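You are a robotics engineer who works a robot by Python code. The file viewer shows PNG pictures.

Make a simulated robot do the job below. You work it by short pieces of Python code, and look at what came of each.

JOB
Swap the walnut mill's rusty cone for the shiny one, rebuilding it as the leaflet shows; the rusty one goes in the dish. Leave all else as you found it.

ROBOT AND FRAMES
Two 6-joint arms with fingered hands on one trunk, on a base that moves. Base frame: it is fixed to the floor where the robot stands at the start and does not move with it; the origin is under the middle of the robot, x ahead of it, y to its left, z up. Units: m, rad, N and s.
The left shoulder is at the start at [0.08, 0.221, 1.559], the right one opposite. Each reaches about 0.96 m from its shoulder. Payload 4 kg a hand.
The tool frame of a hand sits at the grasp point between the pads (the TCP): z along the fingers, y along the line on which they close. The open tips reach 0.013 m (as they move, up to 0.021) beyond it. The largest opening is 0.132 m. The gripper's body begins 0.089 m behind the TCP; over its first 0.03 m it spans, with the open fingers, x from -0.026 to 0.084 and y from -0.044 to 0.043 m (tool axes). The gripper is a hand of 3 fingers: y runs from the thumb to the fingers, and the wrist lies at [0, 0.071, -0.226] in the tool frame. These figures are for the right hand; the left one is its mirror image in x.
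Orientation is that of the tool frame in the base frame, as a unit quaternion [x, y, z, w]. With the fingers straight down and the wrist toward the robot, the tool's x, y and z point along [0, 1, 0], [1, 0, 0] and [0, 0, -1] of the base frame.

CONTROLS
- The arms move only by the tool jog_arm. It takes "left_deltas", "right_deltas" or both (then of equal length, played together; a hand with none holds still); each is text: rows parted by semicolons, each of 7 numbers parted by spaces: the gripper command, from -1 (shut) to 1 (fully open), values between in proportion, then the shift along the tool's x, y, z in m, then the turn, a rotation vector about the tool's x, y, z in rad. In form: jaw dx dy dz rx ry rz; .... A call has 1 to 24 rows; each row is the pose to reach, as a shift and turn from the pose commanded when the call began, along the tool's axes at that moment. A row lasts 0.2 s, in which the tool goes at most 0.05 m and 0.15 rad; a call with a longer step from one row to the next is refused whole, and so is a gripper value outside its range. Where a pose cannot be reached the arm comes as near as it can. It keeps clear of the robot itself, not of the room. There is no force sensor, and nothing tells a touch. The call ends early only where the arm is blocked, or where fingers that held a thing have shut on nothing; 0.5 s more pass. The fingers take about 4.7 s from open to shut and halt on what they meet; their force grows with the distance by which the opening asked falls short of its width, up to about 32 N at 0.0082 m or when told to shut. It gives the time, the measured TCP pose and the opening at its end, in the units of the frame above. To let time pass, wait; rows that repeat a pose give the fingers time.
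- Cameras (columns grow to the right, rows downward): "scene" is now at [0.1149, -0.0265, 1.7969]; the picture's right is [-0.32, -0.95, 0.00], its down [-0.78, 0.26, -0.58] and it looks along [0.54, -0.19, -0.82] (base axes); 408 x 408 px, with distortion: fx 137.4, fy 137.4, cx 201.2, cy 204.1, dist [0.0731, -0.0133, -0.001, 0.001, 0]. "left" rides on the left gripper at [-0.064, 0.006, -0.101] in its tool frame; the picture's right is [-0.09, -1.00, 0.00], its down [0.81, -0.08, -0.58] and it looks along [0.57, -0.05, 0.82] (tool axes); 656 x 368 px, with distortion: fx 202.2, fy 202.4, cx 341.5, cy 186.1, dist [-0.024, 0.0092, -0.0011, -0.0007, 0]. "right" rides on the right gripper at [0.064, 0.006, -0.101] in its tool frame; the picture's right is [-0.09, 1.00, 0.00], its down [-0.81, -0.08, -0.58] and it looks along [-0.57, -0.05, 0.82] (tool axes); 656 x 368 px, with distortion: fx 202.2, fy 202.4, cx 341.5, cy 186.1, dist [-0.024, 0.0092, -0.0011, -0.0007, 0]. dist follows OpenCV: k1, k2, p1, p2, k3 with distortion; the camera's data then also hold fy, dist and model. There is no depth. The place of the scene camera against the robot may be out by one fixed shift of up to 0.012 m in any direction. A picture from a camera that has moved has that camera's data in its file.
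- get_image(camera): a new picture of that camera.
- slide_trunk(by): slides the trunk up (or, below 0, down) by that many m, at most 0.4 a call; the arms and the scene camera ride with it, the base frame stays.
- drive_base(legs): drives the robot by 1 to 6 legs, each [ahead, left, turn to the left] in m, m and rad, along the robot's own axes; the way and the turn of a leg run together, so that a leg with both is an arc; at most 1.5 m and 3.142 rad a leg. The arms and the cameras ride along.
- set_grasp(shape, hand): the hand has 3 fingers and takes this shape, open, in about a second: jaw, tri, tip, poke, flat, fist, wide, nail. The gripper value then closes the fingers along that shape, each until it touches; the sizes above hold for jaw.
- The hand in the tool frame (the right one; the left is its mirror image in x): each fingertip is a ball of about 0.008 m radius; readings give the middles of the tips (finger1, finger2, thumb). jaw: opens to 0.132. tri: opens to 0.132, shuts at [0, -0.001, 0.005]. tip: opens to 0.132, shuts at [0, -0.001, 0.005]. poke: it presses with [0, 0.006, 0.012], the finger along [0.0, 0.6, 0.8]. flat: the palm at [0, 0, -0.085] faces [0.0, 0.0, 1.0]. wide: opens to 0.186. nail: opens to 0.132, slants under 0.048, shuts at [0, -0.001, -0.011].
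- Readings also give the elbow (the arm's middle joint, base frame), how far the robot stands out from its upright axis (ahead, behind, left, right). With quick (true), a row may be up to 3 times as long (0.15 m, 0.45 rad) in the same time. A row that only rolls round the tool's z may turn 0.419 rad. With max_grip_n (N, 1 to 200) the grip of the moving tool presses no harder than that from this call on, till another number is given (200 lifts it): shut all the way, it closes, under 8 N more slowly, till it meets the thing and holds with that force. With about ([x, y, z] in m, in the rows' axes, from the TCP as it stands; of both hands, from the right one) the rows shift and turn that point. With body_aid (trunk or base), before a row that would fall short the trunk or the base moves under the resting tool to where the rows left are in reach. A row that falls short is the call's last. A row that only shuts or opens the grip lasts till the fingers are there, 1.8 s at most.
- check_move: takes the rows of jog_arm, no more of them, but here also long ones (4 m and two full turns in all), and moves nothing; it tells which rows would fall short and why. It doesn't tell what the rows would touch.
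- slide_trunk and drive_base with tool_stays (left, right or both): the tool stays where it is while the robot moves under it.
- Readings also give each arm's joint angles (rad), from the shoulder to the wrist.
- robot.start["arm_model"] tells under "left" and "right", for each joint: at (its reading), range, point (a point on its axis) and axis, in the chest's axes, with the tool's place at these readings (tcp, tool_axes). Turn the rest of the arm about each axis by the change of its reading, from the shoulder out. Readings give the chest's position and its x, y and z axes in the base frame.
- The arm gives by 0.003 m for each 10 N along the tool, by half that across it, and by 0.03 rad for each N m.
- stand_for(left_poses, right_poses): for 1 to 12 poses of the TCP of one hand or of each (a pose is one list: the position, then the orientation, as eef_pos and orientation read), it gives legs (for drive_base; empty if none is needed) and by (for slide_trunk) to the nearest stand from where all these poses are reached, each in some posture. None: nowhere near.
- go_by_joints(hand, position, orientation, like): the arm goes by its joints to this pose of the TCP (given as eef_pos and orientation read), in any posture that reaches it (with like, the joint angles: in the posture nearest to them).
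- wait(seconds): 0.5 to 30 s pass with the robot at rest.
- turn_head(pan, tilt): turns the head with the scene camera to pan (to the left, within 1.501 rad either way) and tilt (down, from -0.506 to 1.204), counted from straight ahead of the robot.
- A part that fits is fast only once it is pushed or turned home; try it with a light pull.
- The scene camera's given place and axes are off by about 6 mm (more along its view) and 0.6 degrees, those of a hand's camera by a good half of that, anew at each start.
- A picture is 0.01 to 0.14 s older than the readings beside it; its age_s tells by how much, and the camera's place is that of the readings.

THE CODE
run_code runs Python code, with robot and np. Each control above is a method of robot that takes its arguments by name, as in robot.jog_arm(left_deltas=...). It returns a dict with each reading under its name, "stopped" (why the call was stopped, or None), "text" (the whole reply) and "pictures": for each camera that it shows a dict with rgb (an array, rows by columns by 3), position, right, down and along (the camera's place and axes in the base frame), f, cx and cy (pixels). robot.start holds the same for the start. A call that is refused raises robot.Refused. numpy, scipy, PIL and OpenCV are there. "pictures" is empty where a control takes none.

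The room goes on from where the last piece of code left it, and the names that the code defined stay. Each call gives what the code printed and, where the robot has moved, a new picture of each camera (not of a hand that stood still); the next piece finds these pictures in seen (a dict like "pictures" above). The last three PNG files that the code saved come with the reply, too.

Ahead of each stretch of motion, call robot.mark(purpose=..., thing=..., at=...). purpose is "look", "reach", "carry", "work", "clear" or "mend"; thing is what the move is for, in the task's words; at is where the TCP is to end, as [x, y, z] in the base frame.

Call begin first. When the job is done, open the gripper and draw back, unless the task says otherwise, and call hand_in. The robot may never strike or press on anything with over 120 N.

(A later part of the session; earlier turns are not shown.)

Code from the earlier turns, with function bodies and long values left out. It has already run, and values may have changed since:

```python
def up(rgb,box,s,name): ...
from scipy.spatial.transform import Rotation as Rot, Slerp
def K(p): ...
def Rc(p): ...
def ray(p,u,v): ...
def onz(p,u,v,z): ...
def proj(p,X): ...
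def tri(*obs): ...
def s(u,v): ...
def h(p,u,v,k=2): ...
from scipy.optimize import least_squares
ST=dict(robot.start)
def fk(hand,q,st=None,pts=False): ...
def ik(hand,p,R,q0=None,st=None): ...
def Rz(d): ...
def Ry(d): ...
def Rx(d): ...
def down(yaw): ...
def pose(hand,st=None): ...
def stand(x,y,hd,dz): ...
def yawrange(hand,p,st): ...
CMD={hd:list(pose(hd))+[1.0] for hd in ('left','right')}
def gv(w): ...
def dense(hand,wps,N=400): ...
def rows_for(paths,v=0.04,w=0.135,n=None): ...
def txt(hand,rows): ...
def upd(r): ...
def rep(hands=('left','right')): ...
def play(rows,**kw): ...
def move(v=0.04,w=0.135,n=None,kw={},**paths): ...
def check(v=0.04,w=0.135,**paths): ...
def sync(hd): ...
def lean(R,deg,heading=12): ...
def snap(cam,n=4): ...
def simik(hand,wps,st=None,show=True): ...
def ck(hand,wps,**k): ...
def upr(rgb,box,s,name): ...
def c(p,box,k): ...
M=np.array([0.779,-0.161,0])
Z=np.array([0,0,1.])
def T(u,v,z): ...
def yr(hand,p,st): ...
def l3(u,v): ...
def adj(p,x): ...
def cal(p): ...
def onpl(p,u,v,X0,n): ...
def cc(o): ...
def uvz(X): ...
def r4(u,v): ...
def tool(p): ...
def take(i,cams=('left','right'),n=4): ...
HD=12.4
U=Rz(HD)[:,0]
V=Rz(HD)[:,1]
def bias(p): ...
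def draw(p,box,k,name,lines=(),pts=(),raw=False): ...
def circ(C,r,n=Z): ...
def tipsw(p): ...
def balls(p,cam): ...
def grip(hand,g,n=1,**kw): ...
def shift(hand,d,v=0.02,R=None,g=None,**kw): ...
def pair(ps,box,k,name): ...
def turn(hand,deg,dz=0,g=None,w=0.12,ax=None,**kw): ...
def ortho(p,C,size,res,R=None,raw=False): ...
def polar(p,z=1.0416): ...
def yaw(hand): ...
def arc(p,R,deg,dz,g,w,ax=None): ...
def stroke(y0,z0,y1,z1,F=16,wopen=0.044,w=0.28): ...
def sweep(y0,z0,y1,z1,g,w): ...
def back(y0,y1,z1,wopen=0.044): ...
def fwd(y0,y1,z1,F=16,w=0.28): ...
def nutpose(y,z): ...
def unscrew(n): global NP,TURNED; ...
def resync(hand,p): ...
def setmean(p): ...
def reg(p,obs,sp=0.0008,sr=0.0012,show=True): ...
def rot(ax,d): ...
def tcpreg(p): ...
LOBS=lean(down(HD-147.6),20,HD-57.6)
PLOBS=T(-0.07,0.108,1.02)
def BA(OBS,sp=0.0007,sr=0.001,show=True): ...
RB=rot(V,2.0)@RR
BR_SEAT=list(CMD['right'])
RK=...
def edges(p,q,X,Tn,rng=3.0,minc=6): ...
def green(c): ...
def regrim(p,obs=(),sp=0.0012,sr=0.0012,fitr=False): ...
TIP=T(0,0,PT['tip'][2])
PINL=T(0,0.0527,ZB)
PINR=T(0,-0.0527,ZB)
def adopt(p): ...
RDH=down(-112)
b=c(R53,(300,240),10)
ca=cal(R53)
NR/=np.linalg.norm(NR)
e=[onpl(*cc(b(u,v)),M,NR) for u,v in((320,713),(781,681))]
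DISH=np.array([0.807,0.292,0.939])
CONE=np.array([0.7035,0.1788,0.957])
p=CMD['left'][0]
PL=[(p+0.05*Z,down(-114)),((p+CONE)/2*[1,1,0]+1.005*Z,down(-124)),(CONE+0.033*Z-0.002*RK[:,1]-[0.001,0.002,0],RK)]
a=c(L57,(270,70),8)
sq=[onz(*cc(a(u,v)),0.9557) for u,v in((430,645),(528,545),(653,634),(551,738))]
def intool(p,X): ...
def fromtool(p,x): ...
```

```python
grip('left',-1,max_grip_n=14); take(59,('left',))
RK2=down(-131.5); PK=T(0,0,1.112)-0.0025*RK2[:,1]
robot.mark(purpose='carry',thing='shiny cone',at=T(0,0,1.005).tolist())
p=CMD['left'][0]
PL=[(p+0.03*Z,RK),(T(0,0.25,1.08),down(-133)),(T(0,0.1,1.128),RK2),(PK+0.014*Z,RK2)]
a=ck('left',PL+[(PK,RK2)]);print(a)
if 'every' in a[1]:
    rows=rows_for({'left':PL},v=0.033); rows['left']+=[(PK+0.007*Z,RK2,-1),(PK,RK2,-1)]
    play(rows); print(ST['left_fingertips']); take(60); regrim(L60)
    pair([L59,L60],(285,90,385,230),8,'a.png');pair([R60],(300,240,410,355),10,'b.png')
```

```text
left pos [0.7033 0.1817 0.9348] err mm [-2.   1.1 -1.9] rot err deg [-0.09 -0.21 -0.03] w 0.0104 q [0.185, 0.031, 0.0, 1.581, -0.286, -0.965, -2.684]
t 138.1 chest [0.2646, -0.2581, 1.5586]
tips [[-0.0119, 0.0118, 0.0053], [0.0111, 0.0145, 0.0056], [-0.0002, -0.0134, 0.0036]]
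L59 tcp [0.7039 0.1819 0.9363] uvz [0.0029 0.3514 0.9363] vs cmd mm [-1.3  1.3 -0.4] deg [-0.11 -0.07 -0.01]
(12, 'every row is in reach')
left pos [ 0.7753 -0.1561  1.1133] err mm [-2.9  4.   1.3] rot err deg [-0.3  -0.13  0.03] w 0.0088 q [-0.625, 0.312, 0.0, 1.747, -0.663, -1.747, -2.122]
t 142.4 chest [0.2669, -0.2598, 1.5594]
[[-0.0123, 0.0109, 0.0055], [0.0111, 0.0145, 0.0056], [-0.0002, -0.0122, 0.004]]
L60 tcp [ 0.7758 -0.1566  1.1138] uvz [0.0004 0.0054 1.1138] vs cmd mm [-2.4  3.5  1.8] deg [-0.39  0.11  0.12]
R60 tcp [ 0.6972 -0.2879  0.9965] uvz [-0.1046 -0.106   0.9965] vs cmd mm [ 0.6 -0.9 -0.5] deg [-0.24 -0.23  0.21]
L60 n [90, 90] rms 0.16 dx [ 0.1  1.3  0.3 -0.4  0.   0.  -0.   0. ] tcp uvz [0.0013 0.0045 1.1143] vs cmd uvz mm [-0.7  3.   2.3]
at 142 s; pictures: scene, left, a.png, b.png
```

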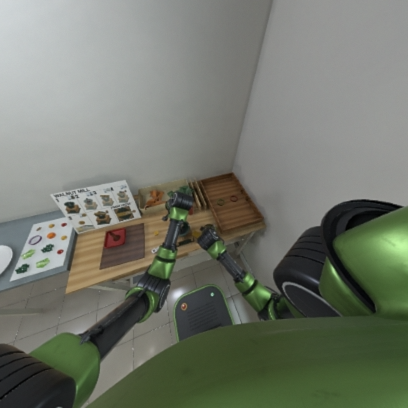

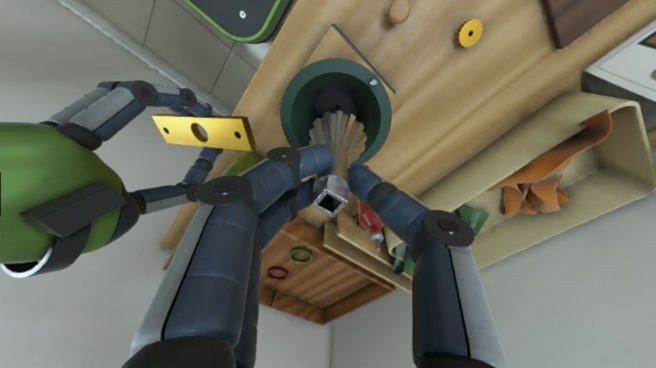

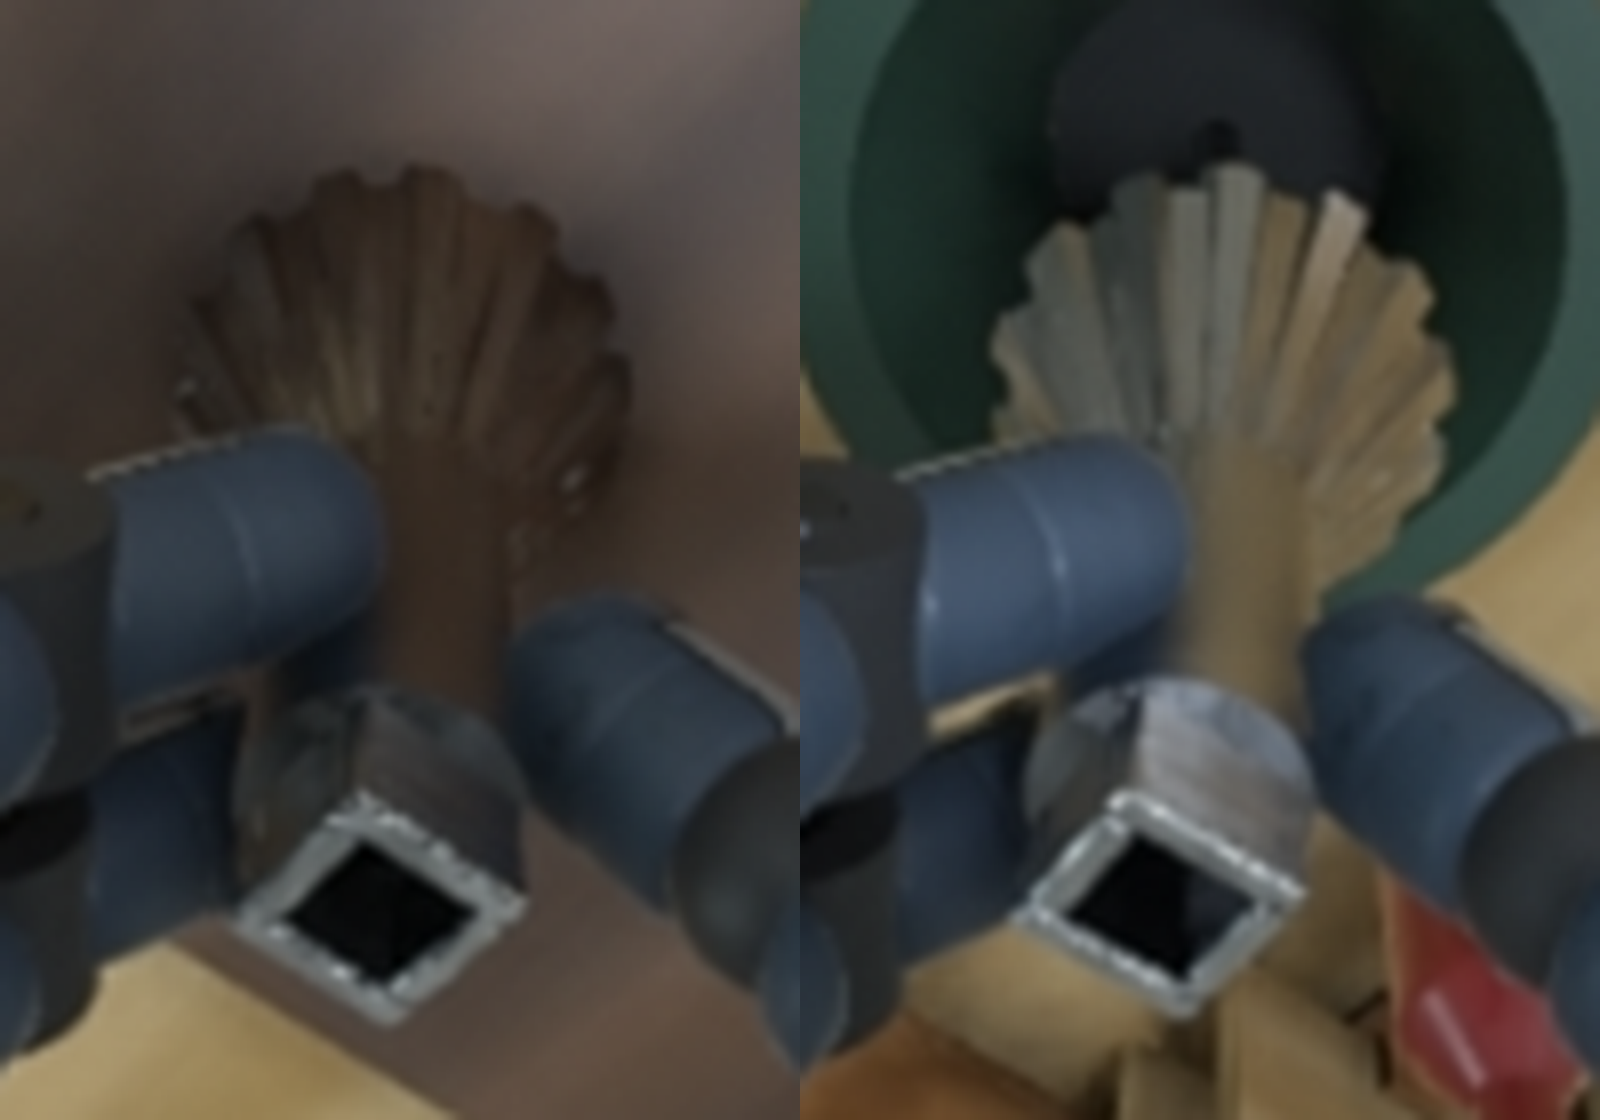

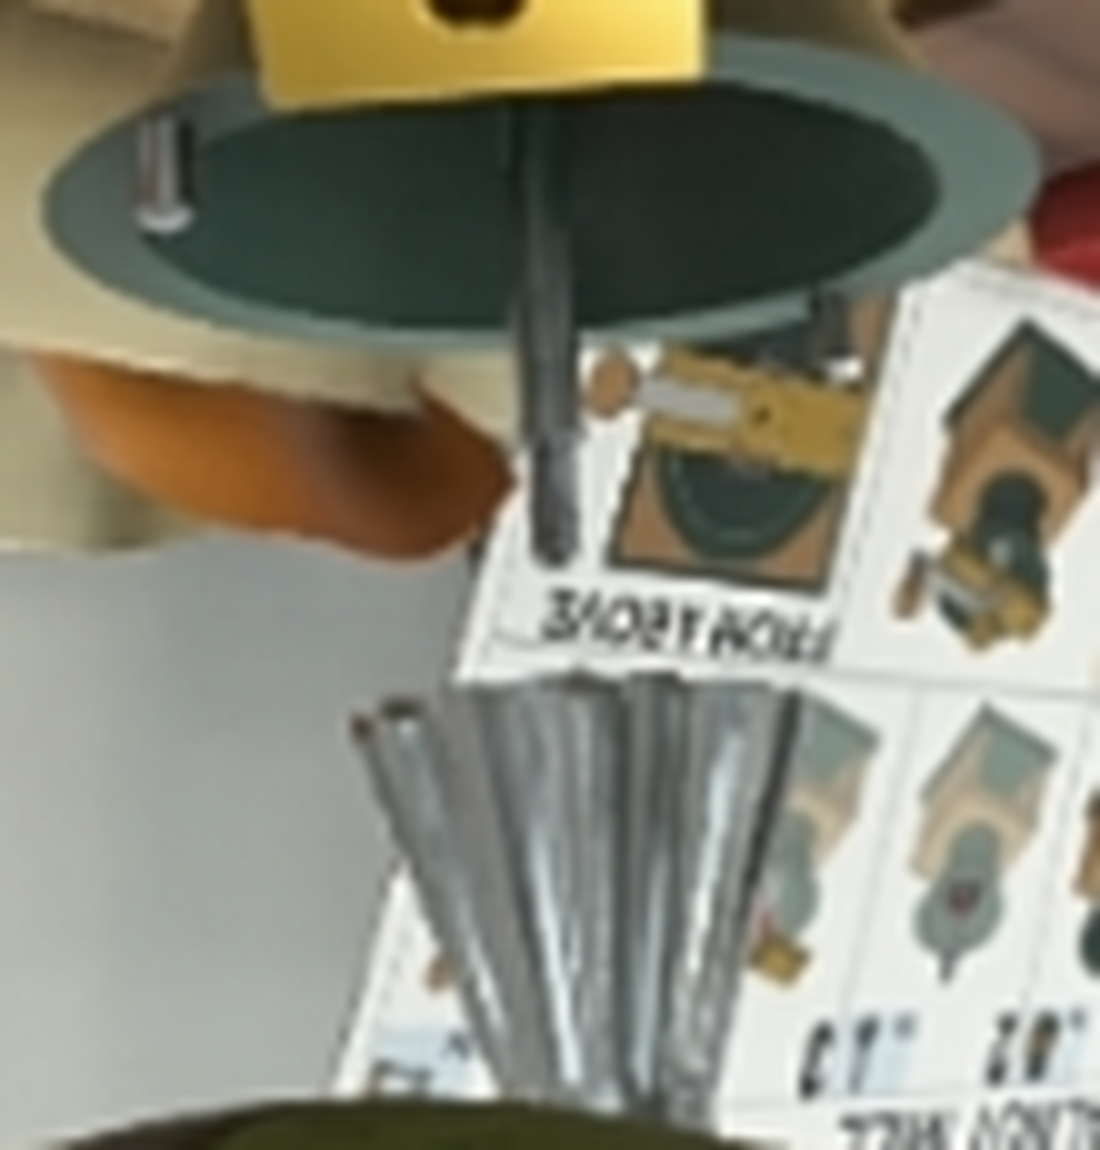

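```python
b=c(R60,(300,240),10); regrim(R60,[(TIP,b(555,563)),(PINR,b(164,220)),(PINL,b(838,368))])
def raydist(o,X):
    p,d=ray(*cc(o)); v=X-p; return v-(v@d)*d
def fitcone(pl,sqpx,tipspx,sil=(),zb=None,LEN=0.083):
    def f(x):
        B=x[:3]; R=Rot.from_rotvec([x[3],x[4],0]).as_matrix()@Rz(HD+np.degrees(x[5])); n=R[:,2]; top=B+n*x[7]
        cs=[top+R@np.array([i,j,0])*0.007 for i,j in((-1,-1),(-1,1),(1,1),(1,-1))]
        r=[(proj(cal(pl),X)[0]-o[1:])/0.4 for X,o in zip(cs,sqpx)]
        r+=[[(np.linalg.norm(onpl(*cc(o),B,n)-B)-x[6])/0.0003] for o in tipspx]
        for o in sil:
            v=raydist(o,B); r+=[[(np.linalg.norm(v)-x[6])/0.0004,v@n/0.0006]]
        if zb: r+=[[(B[2]-zb)/0.0003]]
        return np.r_[np.concatenate(r),(x[6]-0.024)/0.0005,(x[7]-LEN)/0.0007]
    x0=np.r_[fromtool(pl,[0,0.002,0.064]),0,0,0,0.024,LEN]; r=least_squares(f,x0,x_scale=0.001); x=r.x
    print('B uvz',uvz(x[:3]),'tilt deg (x,y)',np.degrees(x[3:5]),'yaw',np.degrees(x[5]),x[6:],'res',r.fun.round(1)); return x
a=c(L60,(185,90),8);a9=c(L59,(285,90),8)
x59=fitcone(L59,[a9(*q) for q in((230,920),(360,790),(530,905),(390,1028))],[a9(*q) for q in((175,385),(190,300),(247,220),(335,174),(432,165),(532,208),(602,285),(633,378))],zb=0.8725)
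x60=fitcone(L60,[a(*q) for q in((1010,915),(1124,788),(1310,892),(1192,1020))],[a(*q) for q in((992,425),(995,332),(1042,240),(1135,175),(1237,162),(1349,196),(1424,275),(1458,372),(1447,462))],[b(349,725),b(804,690)])
```

```text
R60 n [94, 83] rms 0.23 dx [-0.3  0.1 -1.6 -0.5 -0.2 -0.2 -0.   0. ] tcp uvz [-0.1052 -0.107   0.9976] vs cmd uvz mm [-0.2 -2.   0.6]
B uvz [0.0012 0.3488 0.8725] tilt deg (x,y) [0.2923 0.5642] yaw -3.244657931428761 [0.0241 0.0829] res [-1.6  0.7  0.6  0.1  0.4  0.1  0.4 -1.2 -0.2 -0.   0.3  0.1  0.9 -0.6
 -0.9  0.7 -0.1  0.2 -0.1]
B uvz [0.0013 0.0029 1.0508] tilt deg (x,y) [ 1.5399 -1.0198] yaw 6.040007363813085 [0.0246 0.0827] res [-0.2  2.5  0.7 -1.7  0.6 -0.4 -1.3 -0.4  1.6  0.3  0.   0.2 -0.1  0.7
 -0.3  0.4  1.  -2.  -1.  -2.   1.8  1.2 -0.4]
at 142 s; pictures: none, as the robot has not moved
```

```python
def correct(hand,p,B,target,Q):
    t,R=tcpreg(p); t2=target+Q@(t-B); return CMD[hand][0]+(t2-t),Q@CMD[hand][1]
Q=Rz(-5.3)@Rot.from_rotvec(np.radians([-1.4,1.2,0])).as_matrix()
move(left=[correct('left',L60,x60[:3],T(0,0,1.040),Q)],v=0.004,w=0.04)
take(61); regrim(L61)
pair([L60,L61],(285,90,385,230),8,'a.png');pair([R61],(300,240,410,355),10,'b.png')
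```

```text
left pos [ 0.7765 -0.16    1.0998] err mm [-2.7  1.7 -1.4] rot err deg [-0.29  0.23 -0.12] w 0.0088 q [-0.607, 0.3, 0.0, 1.73, -0.595, -1.684, -2.183]
t 143.3 chest [0.2671, -0.2599, 1.5594]
L61 tcp [ 0.7785 -0.1585  1.1008] uvz [0.0027 0.0029 1.1008] vs cmd mm [-0.7  3.2 -0.3] deg [-0.22  0.16 -0.03]
R61 tcp [ 0.6974 -0.288   0.9964] uvz [-0.1044 -0.1061  0.9964] vs cmd mm [ 0.8 -1.  -0.6] deg [-0.23 -0.23  0.21]
L61 n [93, 88] rms 0.13 dx [-0.6  0.6 -0.5 -0.3 -0.1  0.  -0.   0. ] tcp uvz [0.0023 0.0024 1.1016] vs cmd uvz mm [-0.4  2.7  0.4]
at 143 s; pictures: scene, left, a.png, b.png
```

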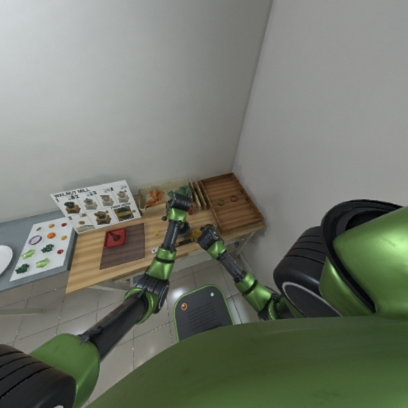

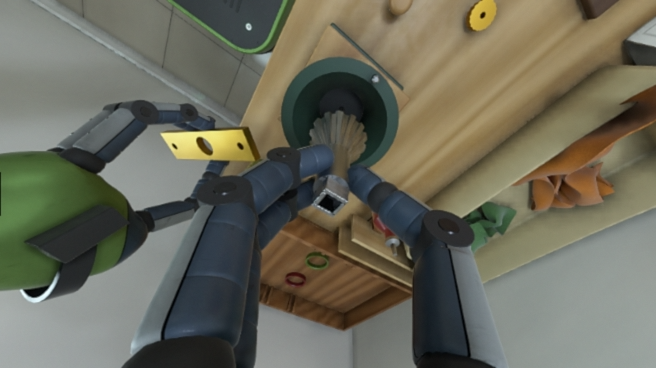

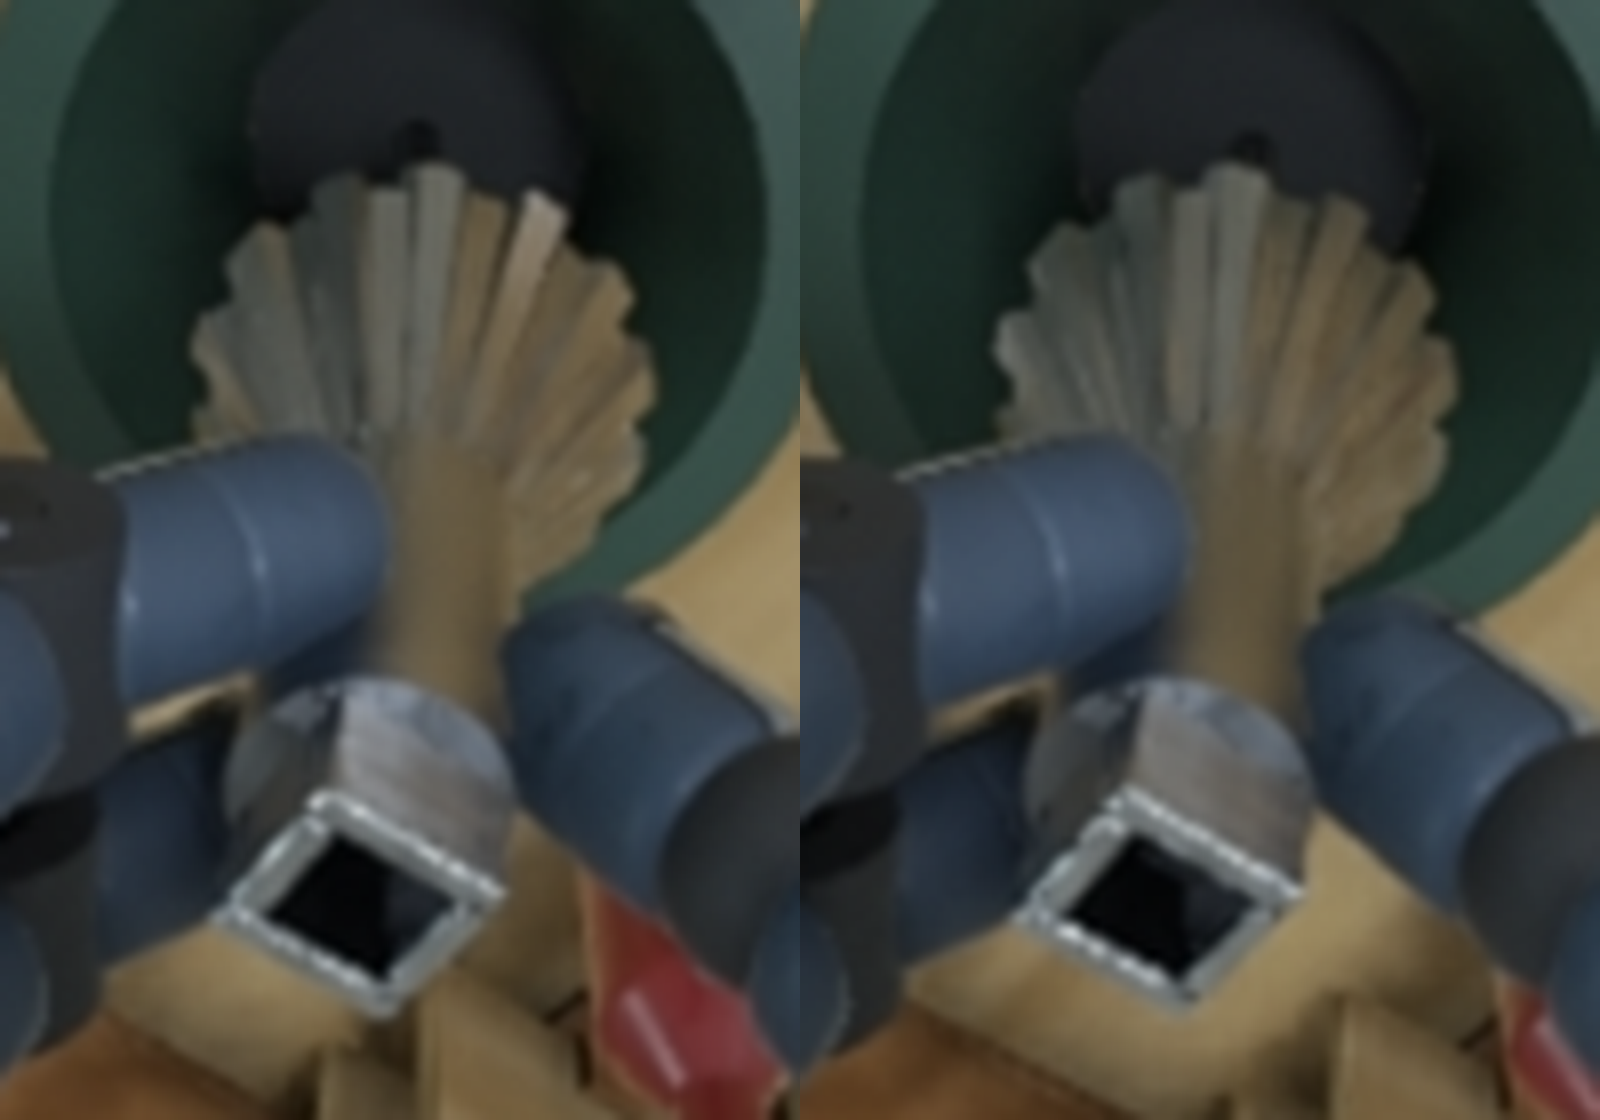

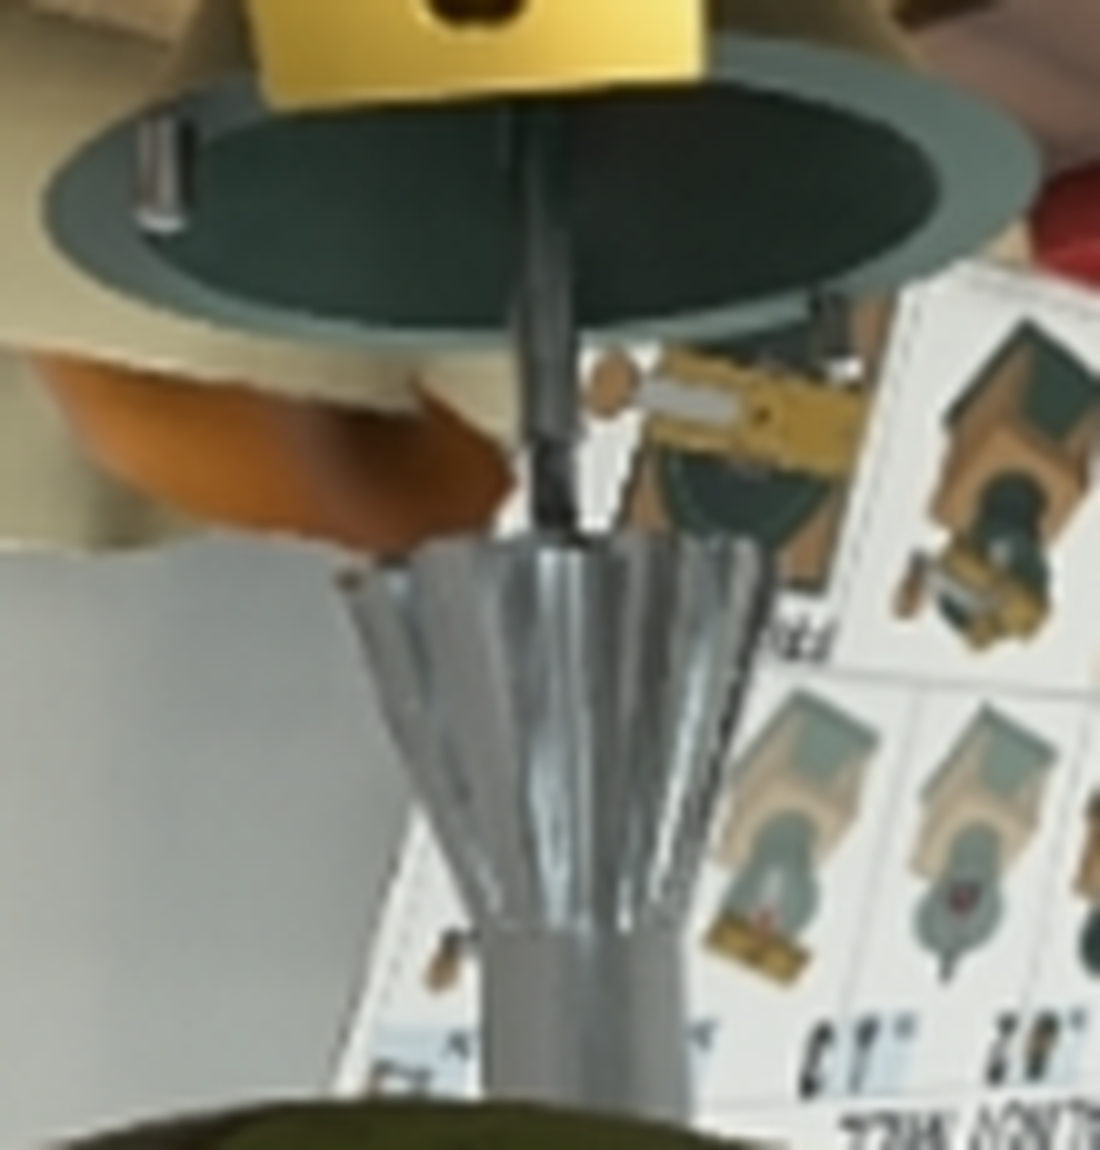

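```python
def samepose(p,ref):
    for k in ('position','right','down','along','dx'): p[k]=ref[k]
samepose(R61,R60); b=c(R61,(300,240),10); a=c(L61,(185,90),8)
SQ=((1010,915),(1124,787),(1310,892),(1192,1020)); TP=((995,425),(997,332),(1044,240),(1137,175),(1240,162),(1351,197),(1426,275),(1460,372),(1449,462))
x61=fitcone(L61,[a(*q) for q in SQ],[a(*q) for q in TP],[b(335,580),b(779,552)])
print('shaft mid',uvz(onpl(*cc(b(588,1050)),M,NR)))
off=x61[:3]-M; off[2]=0
if np.linalg.norm(off)<0.0012:
    p=CMD['left'][0]-0.7*off
    move(left=[(p-0.002*Z,None),(p-0.022*Z,None)],v=0.004); print(ST['left_fingertips'])
    take(62); regrim(L62)
    pair([L61,L62],(285,90,385,230),8,'a.png');pair([R62],(300,240,410,355),10,'b.png')
```

```text
B uvz [0.0004 0.0001 1.038 ] tilt deg (x,y) [0.4955 0.1591] yaw 0.6062929529418559 [0.0246 0.0828] res [-0.2  2.4  0.6 -1.4  0.5 -0.4 -1.3 -0.6  1.6  0.4 -0.1  0.  -0.3  0.2
 -0.3  0.6  1.3 -2.4 -0.4 -1.3  1.9  1.1 -0.3]
shaft mid [-0.0003  0.0003  1.0788]
left pos [ 0.7774 -0.159   1.0799] err mm [-1.5  2.9  0.7] rot err deg [-0.34  0.12 -0.12] w 0.0088 q [-0.609, 0.284, 0.0, 1.689, -0.592, -1.637, -2.149]
t 144.9 chest [0.267, -0.2599, 1.5594]
[[-0.0123, 0.0109, 0.0055], [0.0111, 0.0145, 0.0056], [-0.0002, -0.0122, 0.004]]
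L62 tcp [ 0.7781 -0.1594  1.0795] uvz [0.0021 0.0021 1.0795] vs cmd mm [-0.8  2.4  0.3] deg [-0.26  0.15  0.04]
R62 tcp [ 0.6973 -0.288   0.9964] uvz [-0.1045 -0.1061  0.9964] vs cmd mm [ 0.7 -1.  -0.6] deg [-0.23 -0.22  0.21]
L62 n [85, 83] rms 0.15 dx [-0.5  1.  -0.4 -0.3 -0.   0.  -0.   0. ] tcp uvz [0.0021 0.0014 1.0804] vs cmd uvz mm [-0.3  1.8  1.3]
at 145 s; pictures: scene, left, a.png, b.png
```

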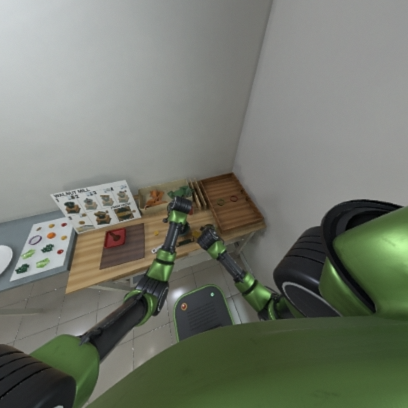

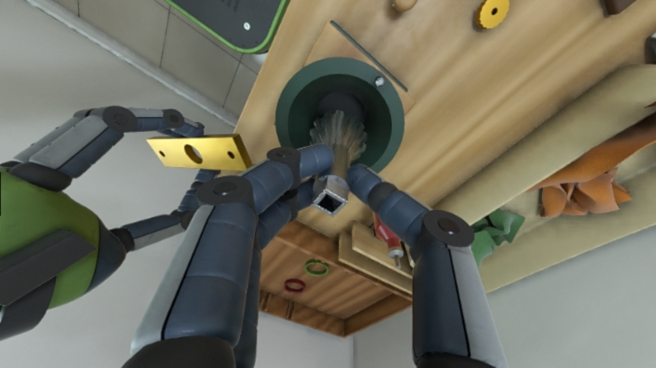

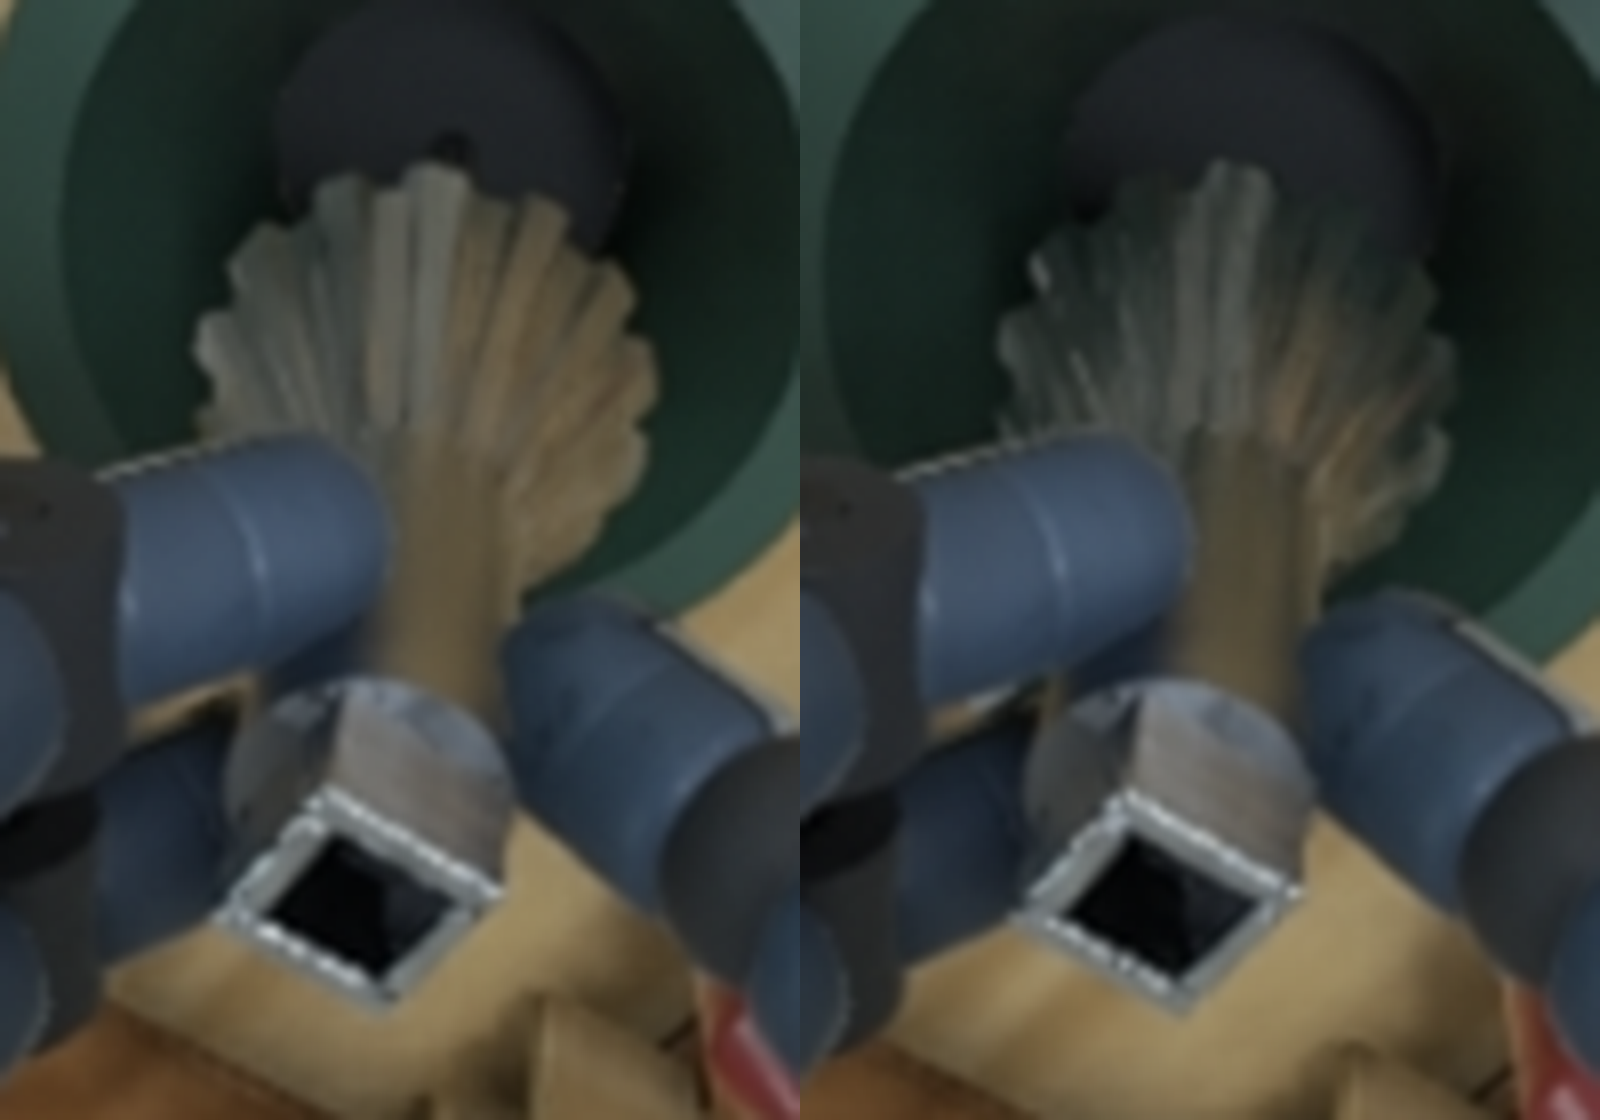

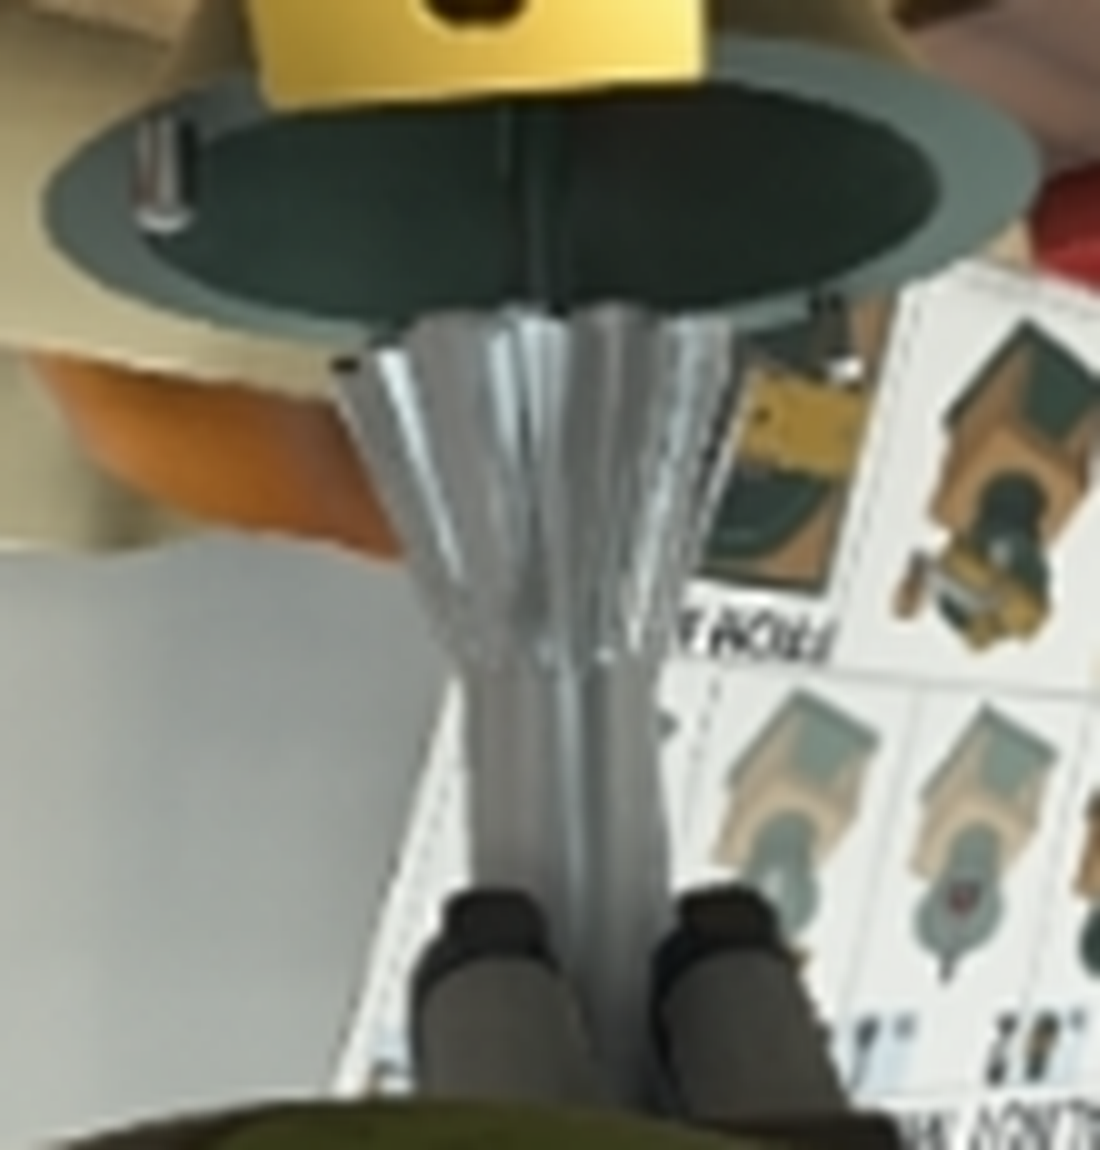

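```python
p,R,_=CMD['left']; p=p+0.0004*V
play({'left':[(p-d*Z,R,-1) for d in (0.01,0.022,0.034,0.046,0.057,0.066,0.072,0.0755,0.0778)]})
take(63); regrim(L63)
pair([L51,L63],(285,90,385,230),8,'a.png')
```

```text
left pos [ 0.7759 -0.1592  1.0033] err mm [-2.9  2.3  1.9] rot err deg [-0.23  0.08 -0.12] w 0.0085 q [-0.609, 0.244, 0.0, 1.518, -0.595, -1.461, -2.032]
t 147.0 chest [0.2669, -0.2597, 1.5595]
L63 tcp [ 0.7777 -0.16    1.0037] uvz [0.0016 0.0017 1.0037] vs cmd mm [-1.1  1.5  2.4] deg [-0.33  0.02 -0.11]
R63 tcp [ 0.6972 -0.2879  0.9965] uvz [-0.1046 -0.106   0.9965] vs cmd mm [ 0.6 -0.9 -0.5] deg [-0.24 -0.23  0.21]
L63 n [86, 88] rms 0.17 dx [ 0.2 -0.2 -0.1 -0.4  0.1  0.1 -0.   0. ] tcp uvz [0.0017 0.0019 1.0037] vs cmd uvz mm [-0.7  1.9  2.4]
at 147 s; pictures: scene, left, a.png
```

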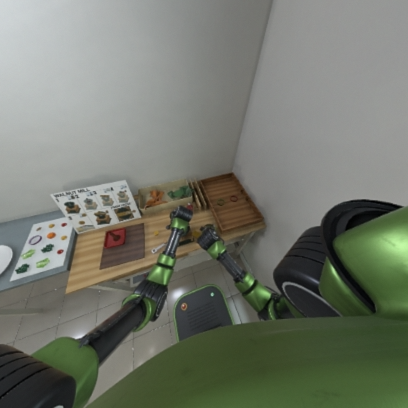

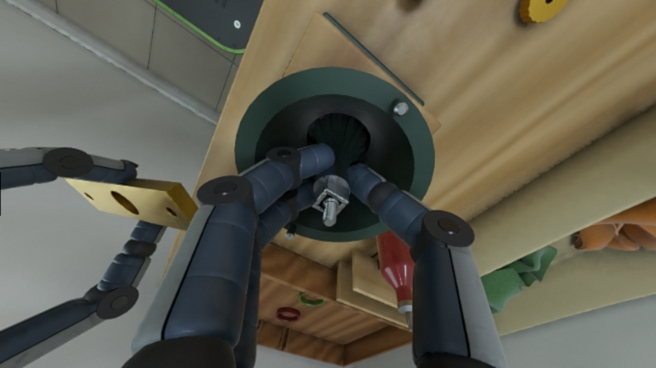

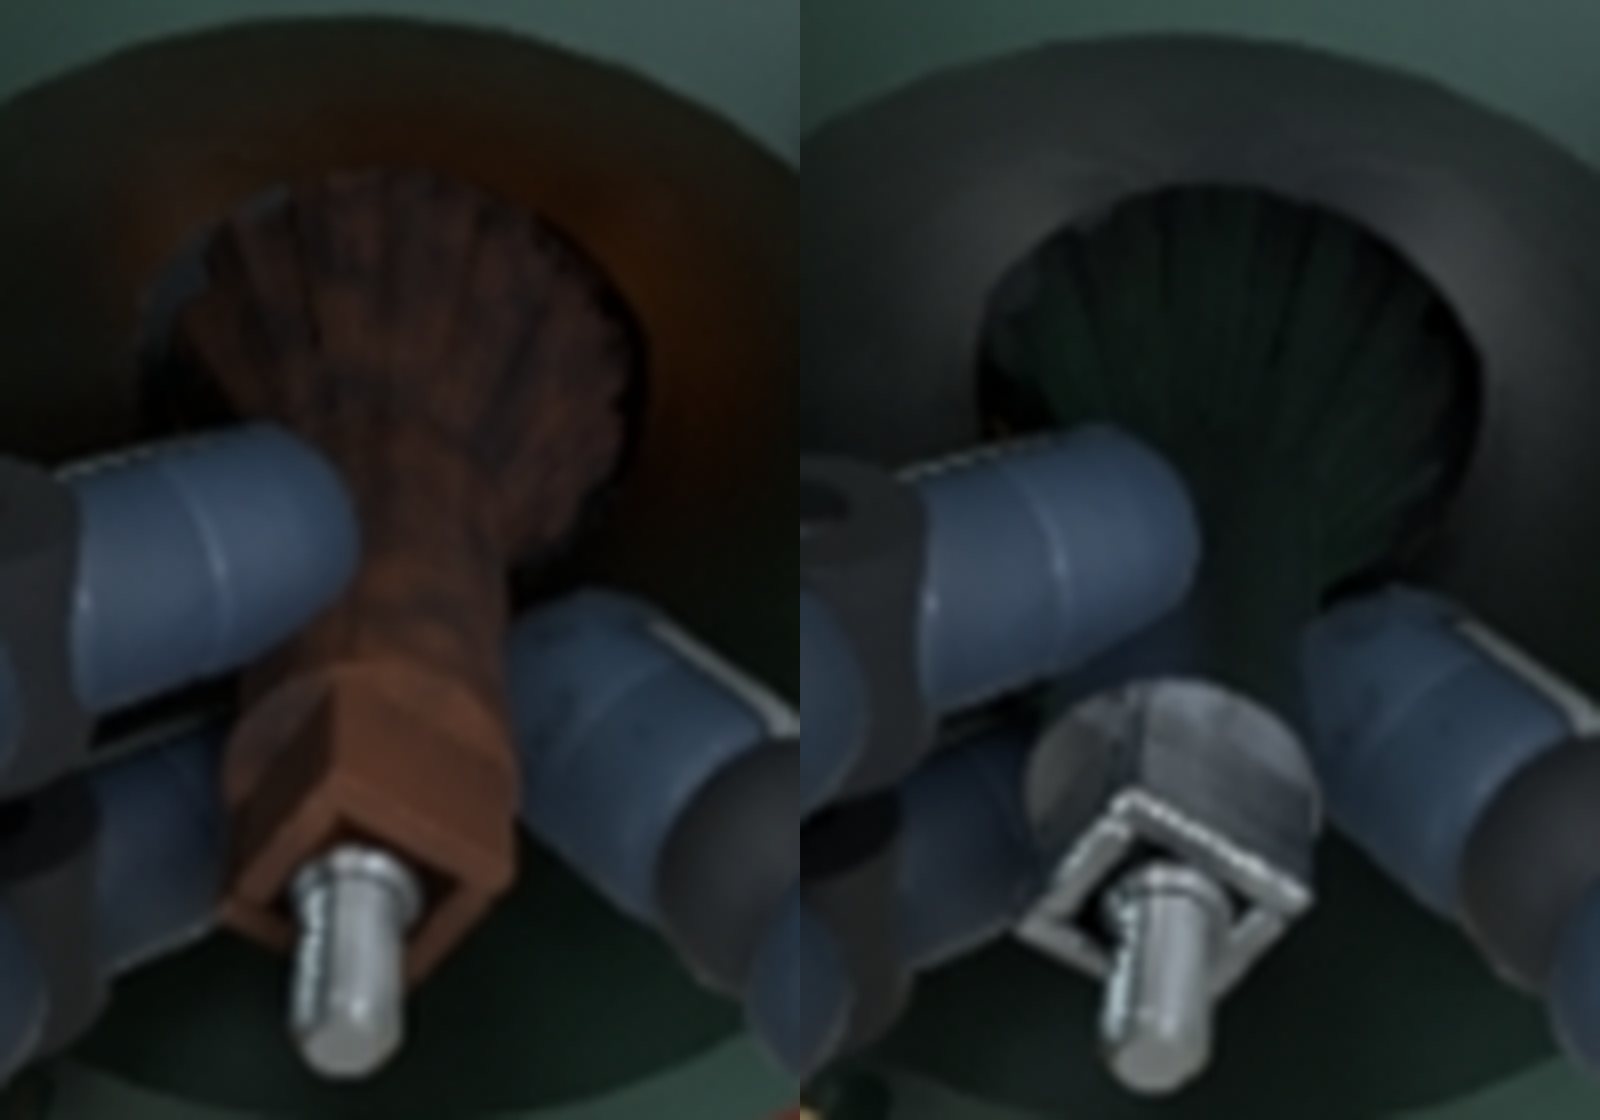

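```python
robot.mark(purpose='clear',thing='shiny cone',at=PLOBS.tolist())
grip('left',gv(0.04)); take(64,('left',)); regrim(L64)
p=CMD['left'][0]
PL=[(p+0.05*Z,RK),(T(-0.02,0.03,1.068),lean(RK,5,HD-57.6),gv(0.048)),(T(-0.058,0.09,1.05),lean(RK,16,HD-57.6),gv(0.058)),(PLOBS,LOBS,gv(0.062))]
move(left=PL,v=0.026); take(65,('left',))
robot.mark(purpose='carry',thing='brass bridge of the walnut mill',at=BR_SEAT[0].tolist())
PB=BR_SEAT[0]+0.0005*U
PR=[(T(-0.095,-0.095,1.045),lean(down(HD+143),14,HD+45)),(T(-0.04,-0.04,1.068),lean(down(HD+168),4,HD+45)),(PB+0.056*Z,RB)]
rows=rows_for({'right':PR},v=0.03,w=0.11); rows['right']+=[(PB+0.048*Z,RB,-1),(PB+0.041*Z,RB,-1)]
play(rows); take(66); regrim(R66)
pair([L64],(285,90,385,230),8,'a.png');pair([R47,R66],(270,35,420,260),5,'b.png');pair([L65,L66],(270,190,400,290),6,'c.png')
```

```text
left pos [ 0.7771 -0.1597  1.0011] err mm [-1.7  1.8 -0.3] rot err deg [-0.28 -0.02 -0.02] w 0.0387 q [-0.609, 0.244, 0.0, 1.513, -0.593, -1.459, -2.028]
t 148.3 chest [0.2664, -0.26, 1.5594]
tips [[-0.0116, 0.0278, 0.004], [0.0119, 0.0285, 0.0052], [0.0003, -0.0294, 0.0041]]
L64 tcp [ 0.7772 -0.1599  1.0014] uvz [0.0011 0.0018 1.0014] vs cmd mm [-1.6  1.6  0.1] deg [-0.38  0.17 -0.06]
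L64 n [89, 84] rms 0.17 dx [-0.4  0.4 -0.3 -0.8  0.1  0.1 -0.   0. ] tcp uvz [0.0009 0.0014 1.002 ] vs cmd uvz mm [-1.5  1.5  0.6]
left pos [ 0.6837 -0.067   1.0204] err mm [-1.   3.7  0.4] rot err deg [-0.21  0.12 -0.11] w 0.0611 q [-0.354, -0.243, 0.0, 2.063, -0.384, -1.152, -2.072]
t 150.5 chest [0.2647, -0.2595, 1.5582]
L65 tcp [ 0.6831 -0.0687  1.0212] uvz [-0.0713  0.1112  1.0212] vs cmd mm [-1.7  2.   1.2] deg [-0.21  0.08 -0.2 ]
right pos [ 0.7746 -0.1627  1.05  ] err mm [-1.6 -1.2  2.3] rot err deg [-0.03  0.03  0.1 ] w 0.0281 q [-0.49, 0.15, 0.0, 1.78, -0.307, -1.337, -2.662]
t 153.3 chest [0.2662, -0.2585, 1.5581]
L66 tcp [ 0.6831 -0.0681  1.0207] uvz [-0.0711  0.1117  1.0207] vs cmd mm [-1.6  2.6  0.7] deg [-0.17  0.04 -0.18]
R66 tcp [ 0.7757 -0.1611  1.0493] uvz [-0.0006  0.001   1.0493] vs cmd mm [-0.4  0.4  1.6] deg [ 0.05 -0.03  0.02]
R66 n [51, 56] rms 0.16 dx [-0.5  0.5 -1.6 -0.1 -0.2 -0.1 -0.   0. ] tcp uvz [-0.0002  0.0004  1.0509] vs cmd uvz mm [ 0.1 -0.1  3.2]
at 153 s; pictures: scene, right, left, a.png, b.png, c.png
```

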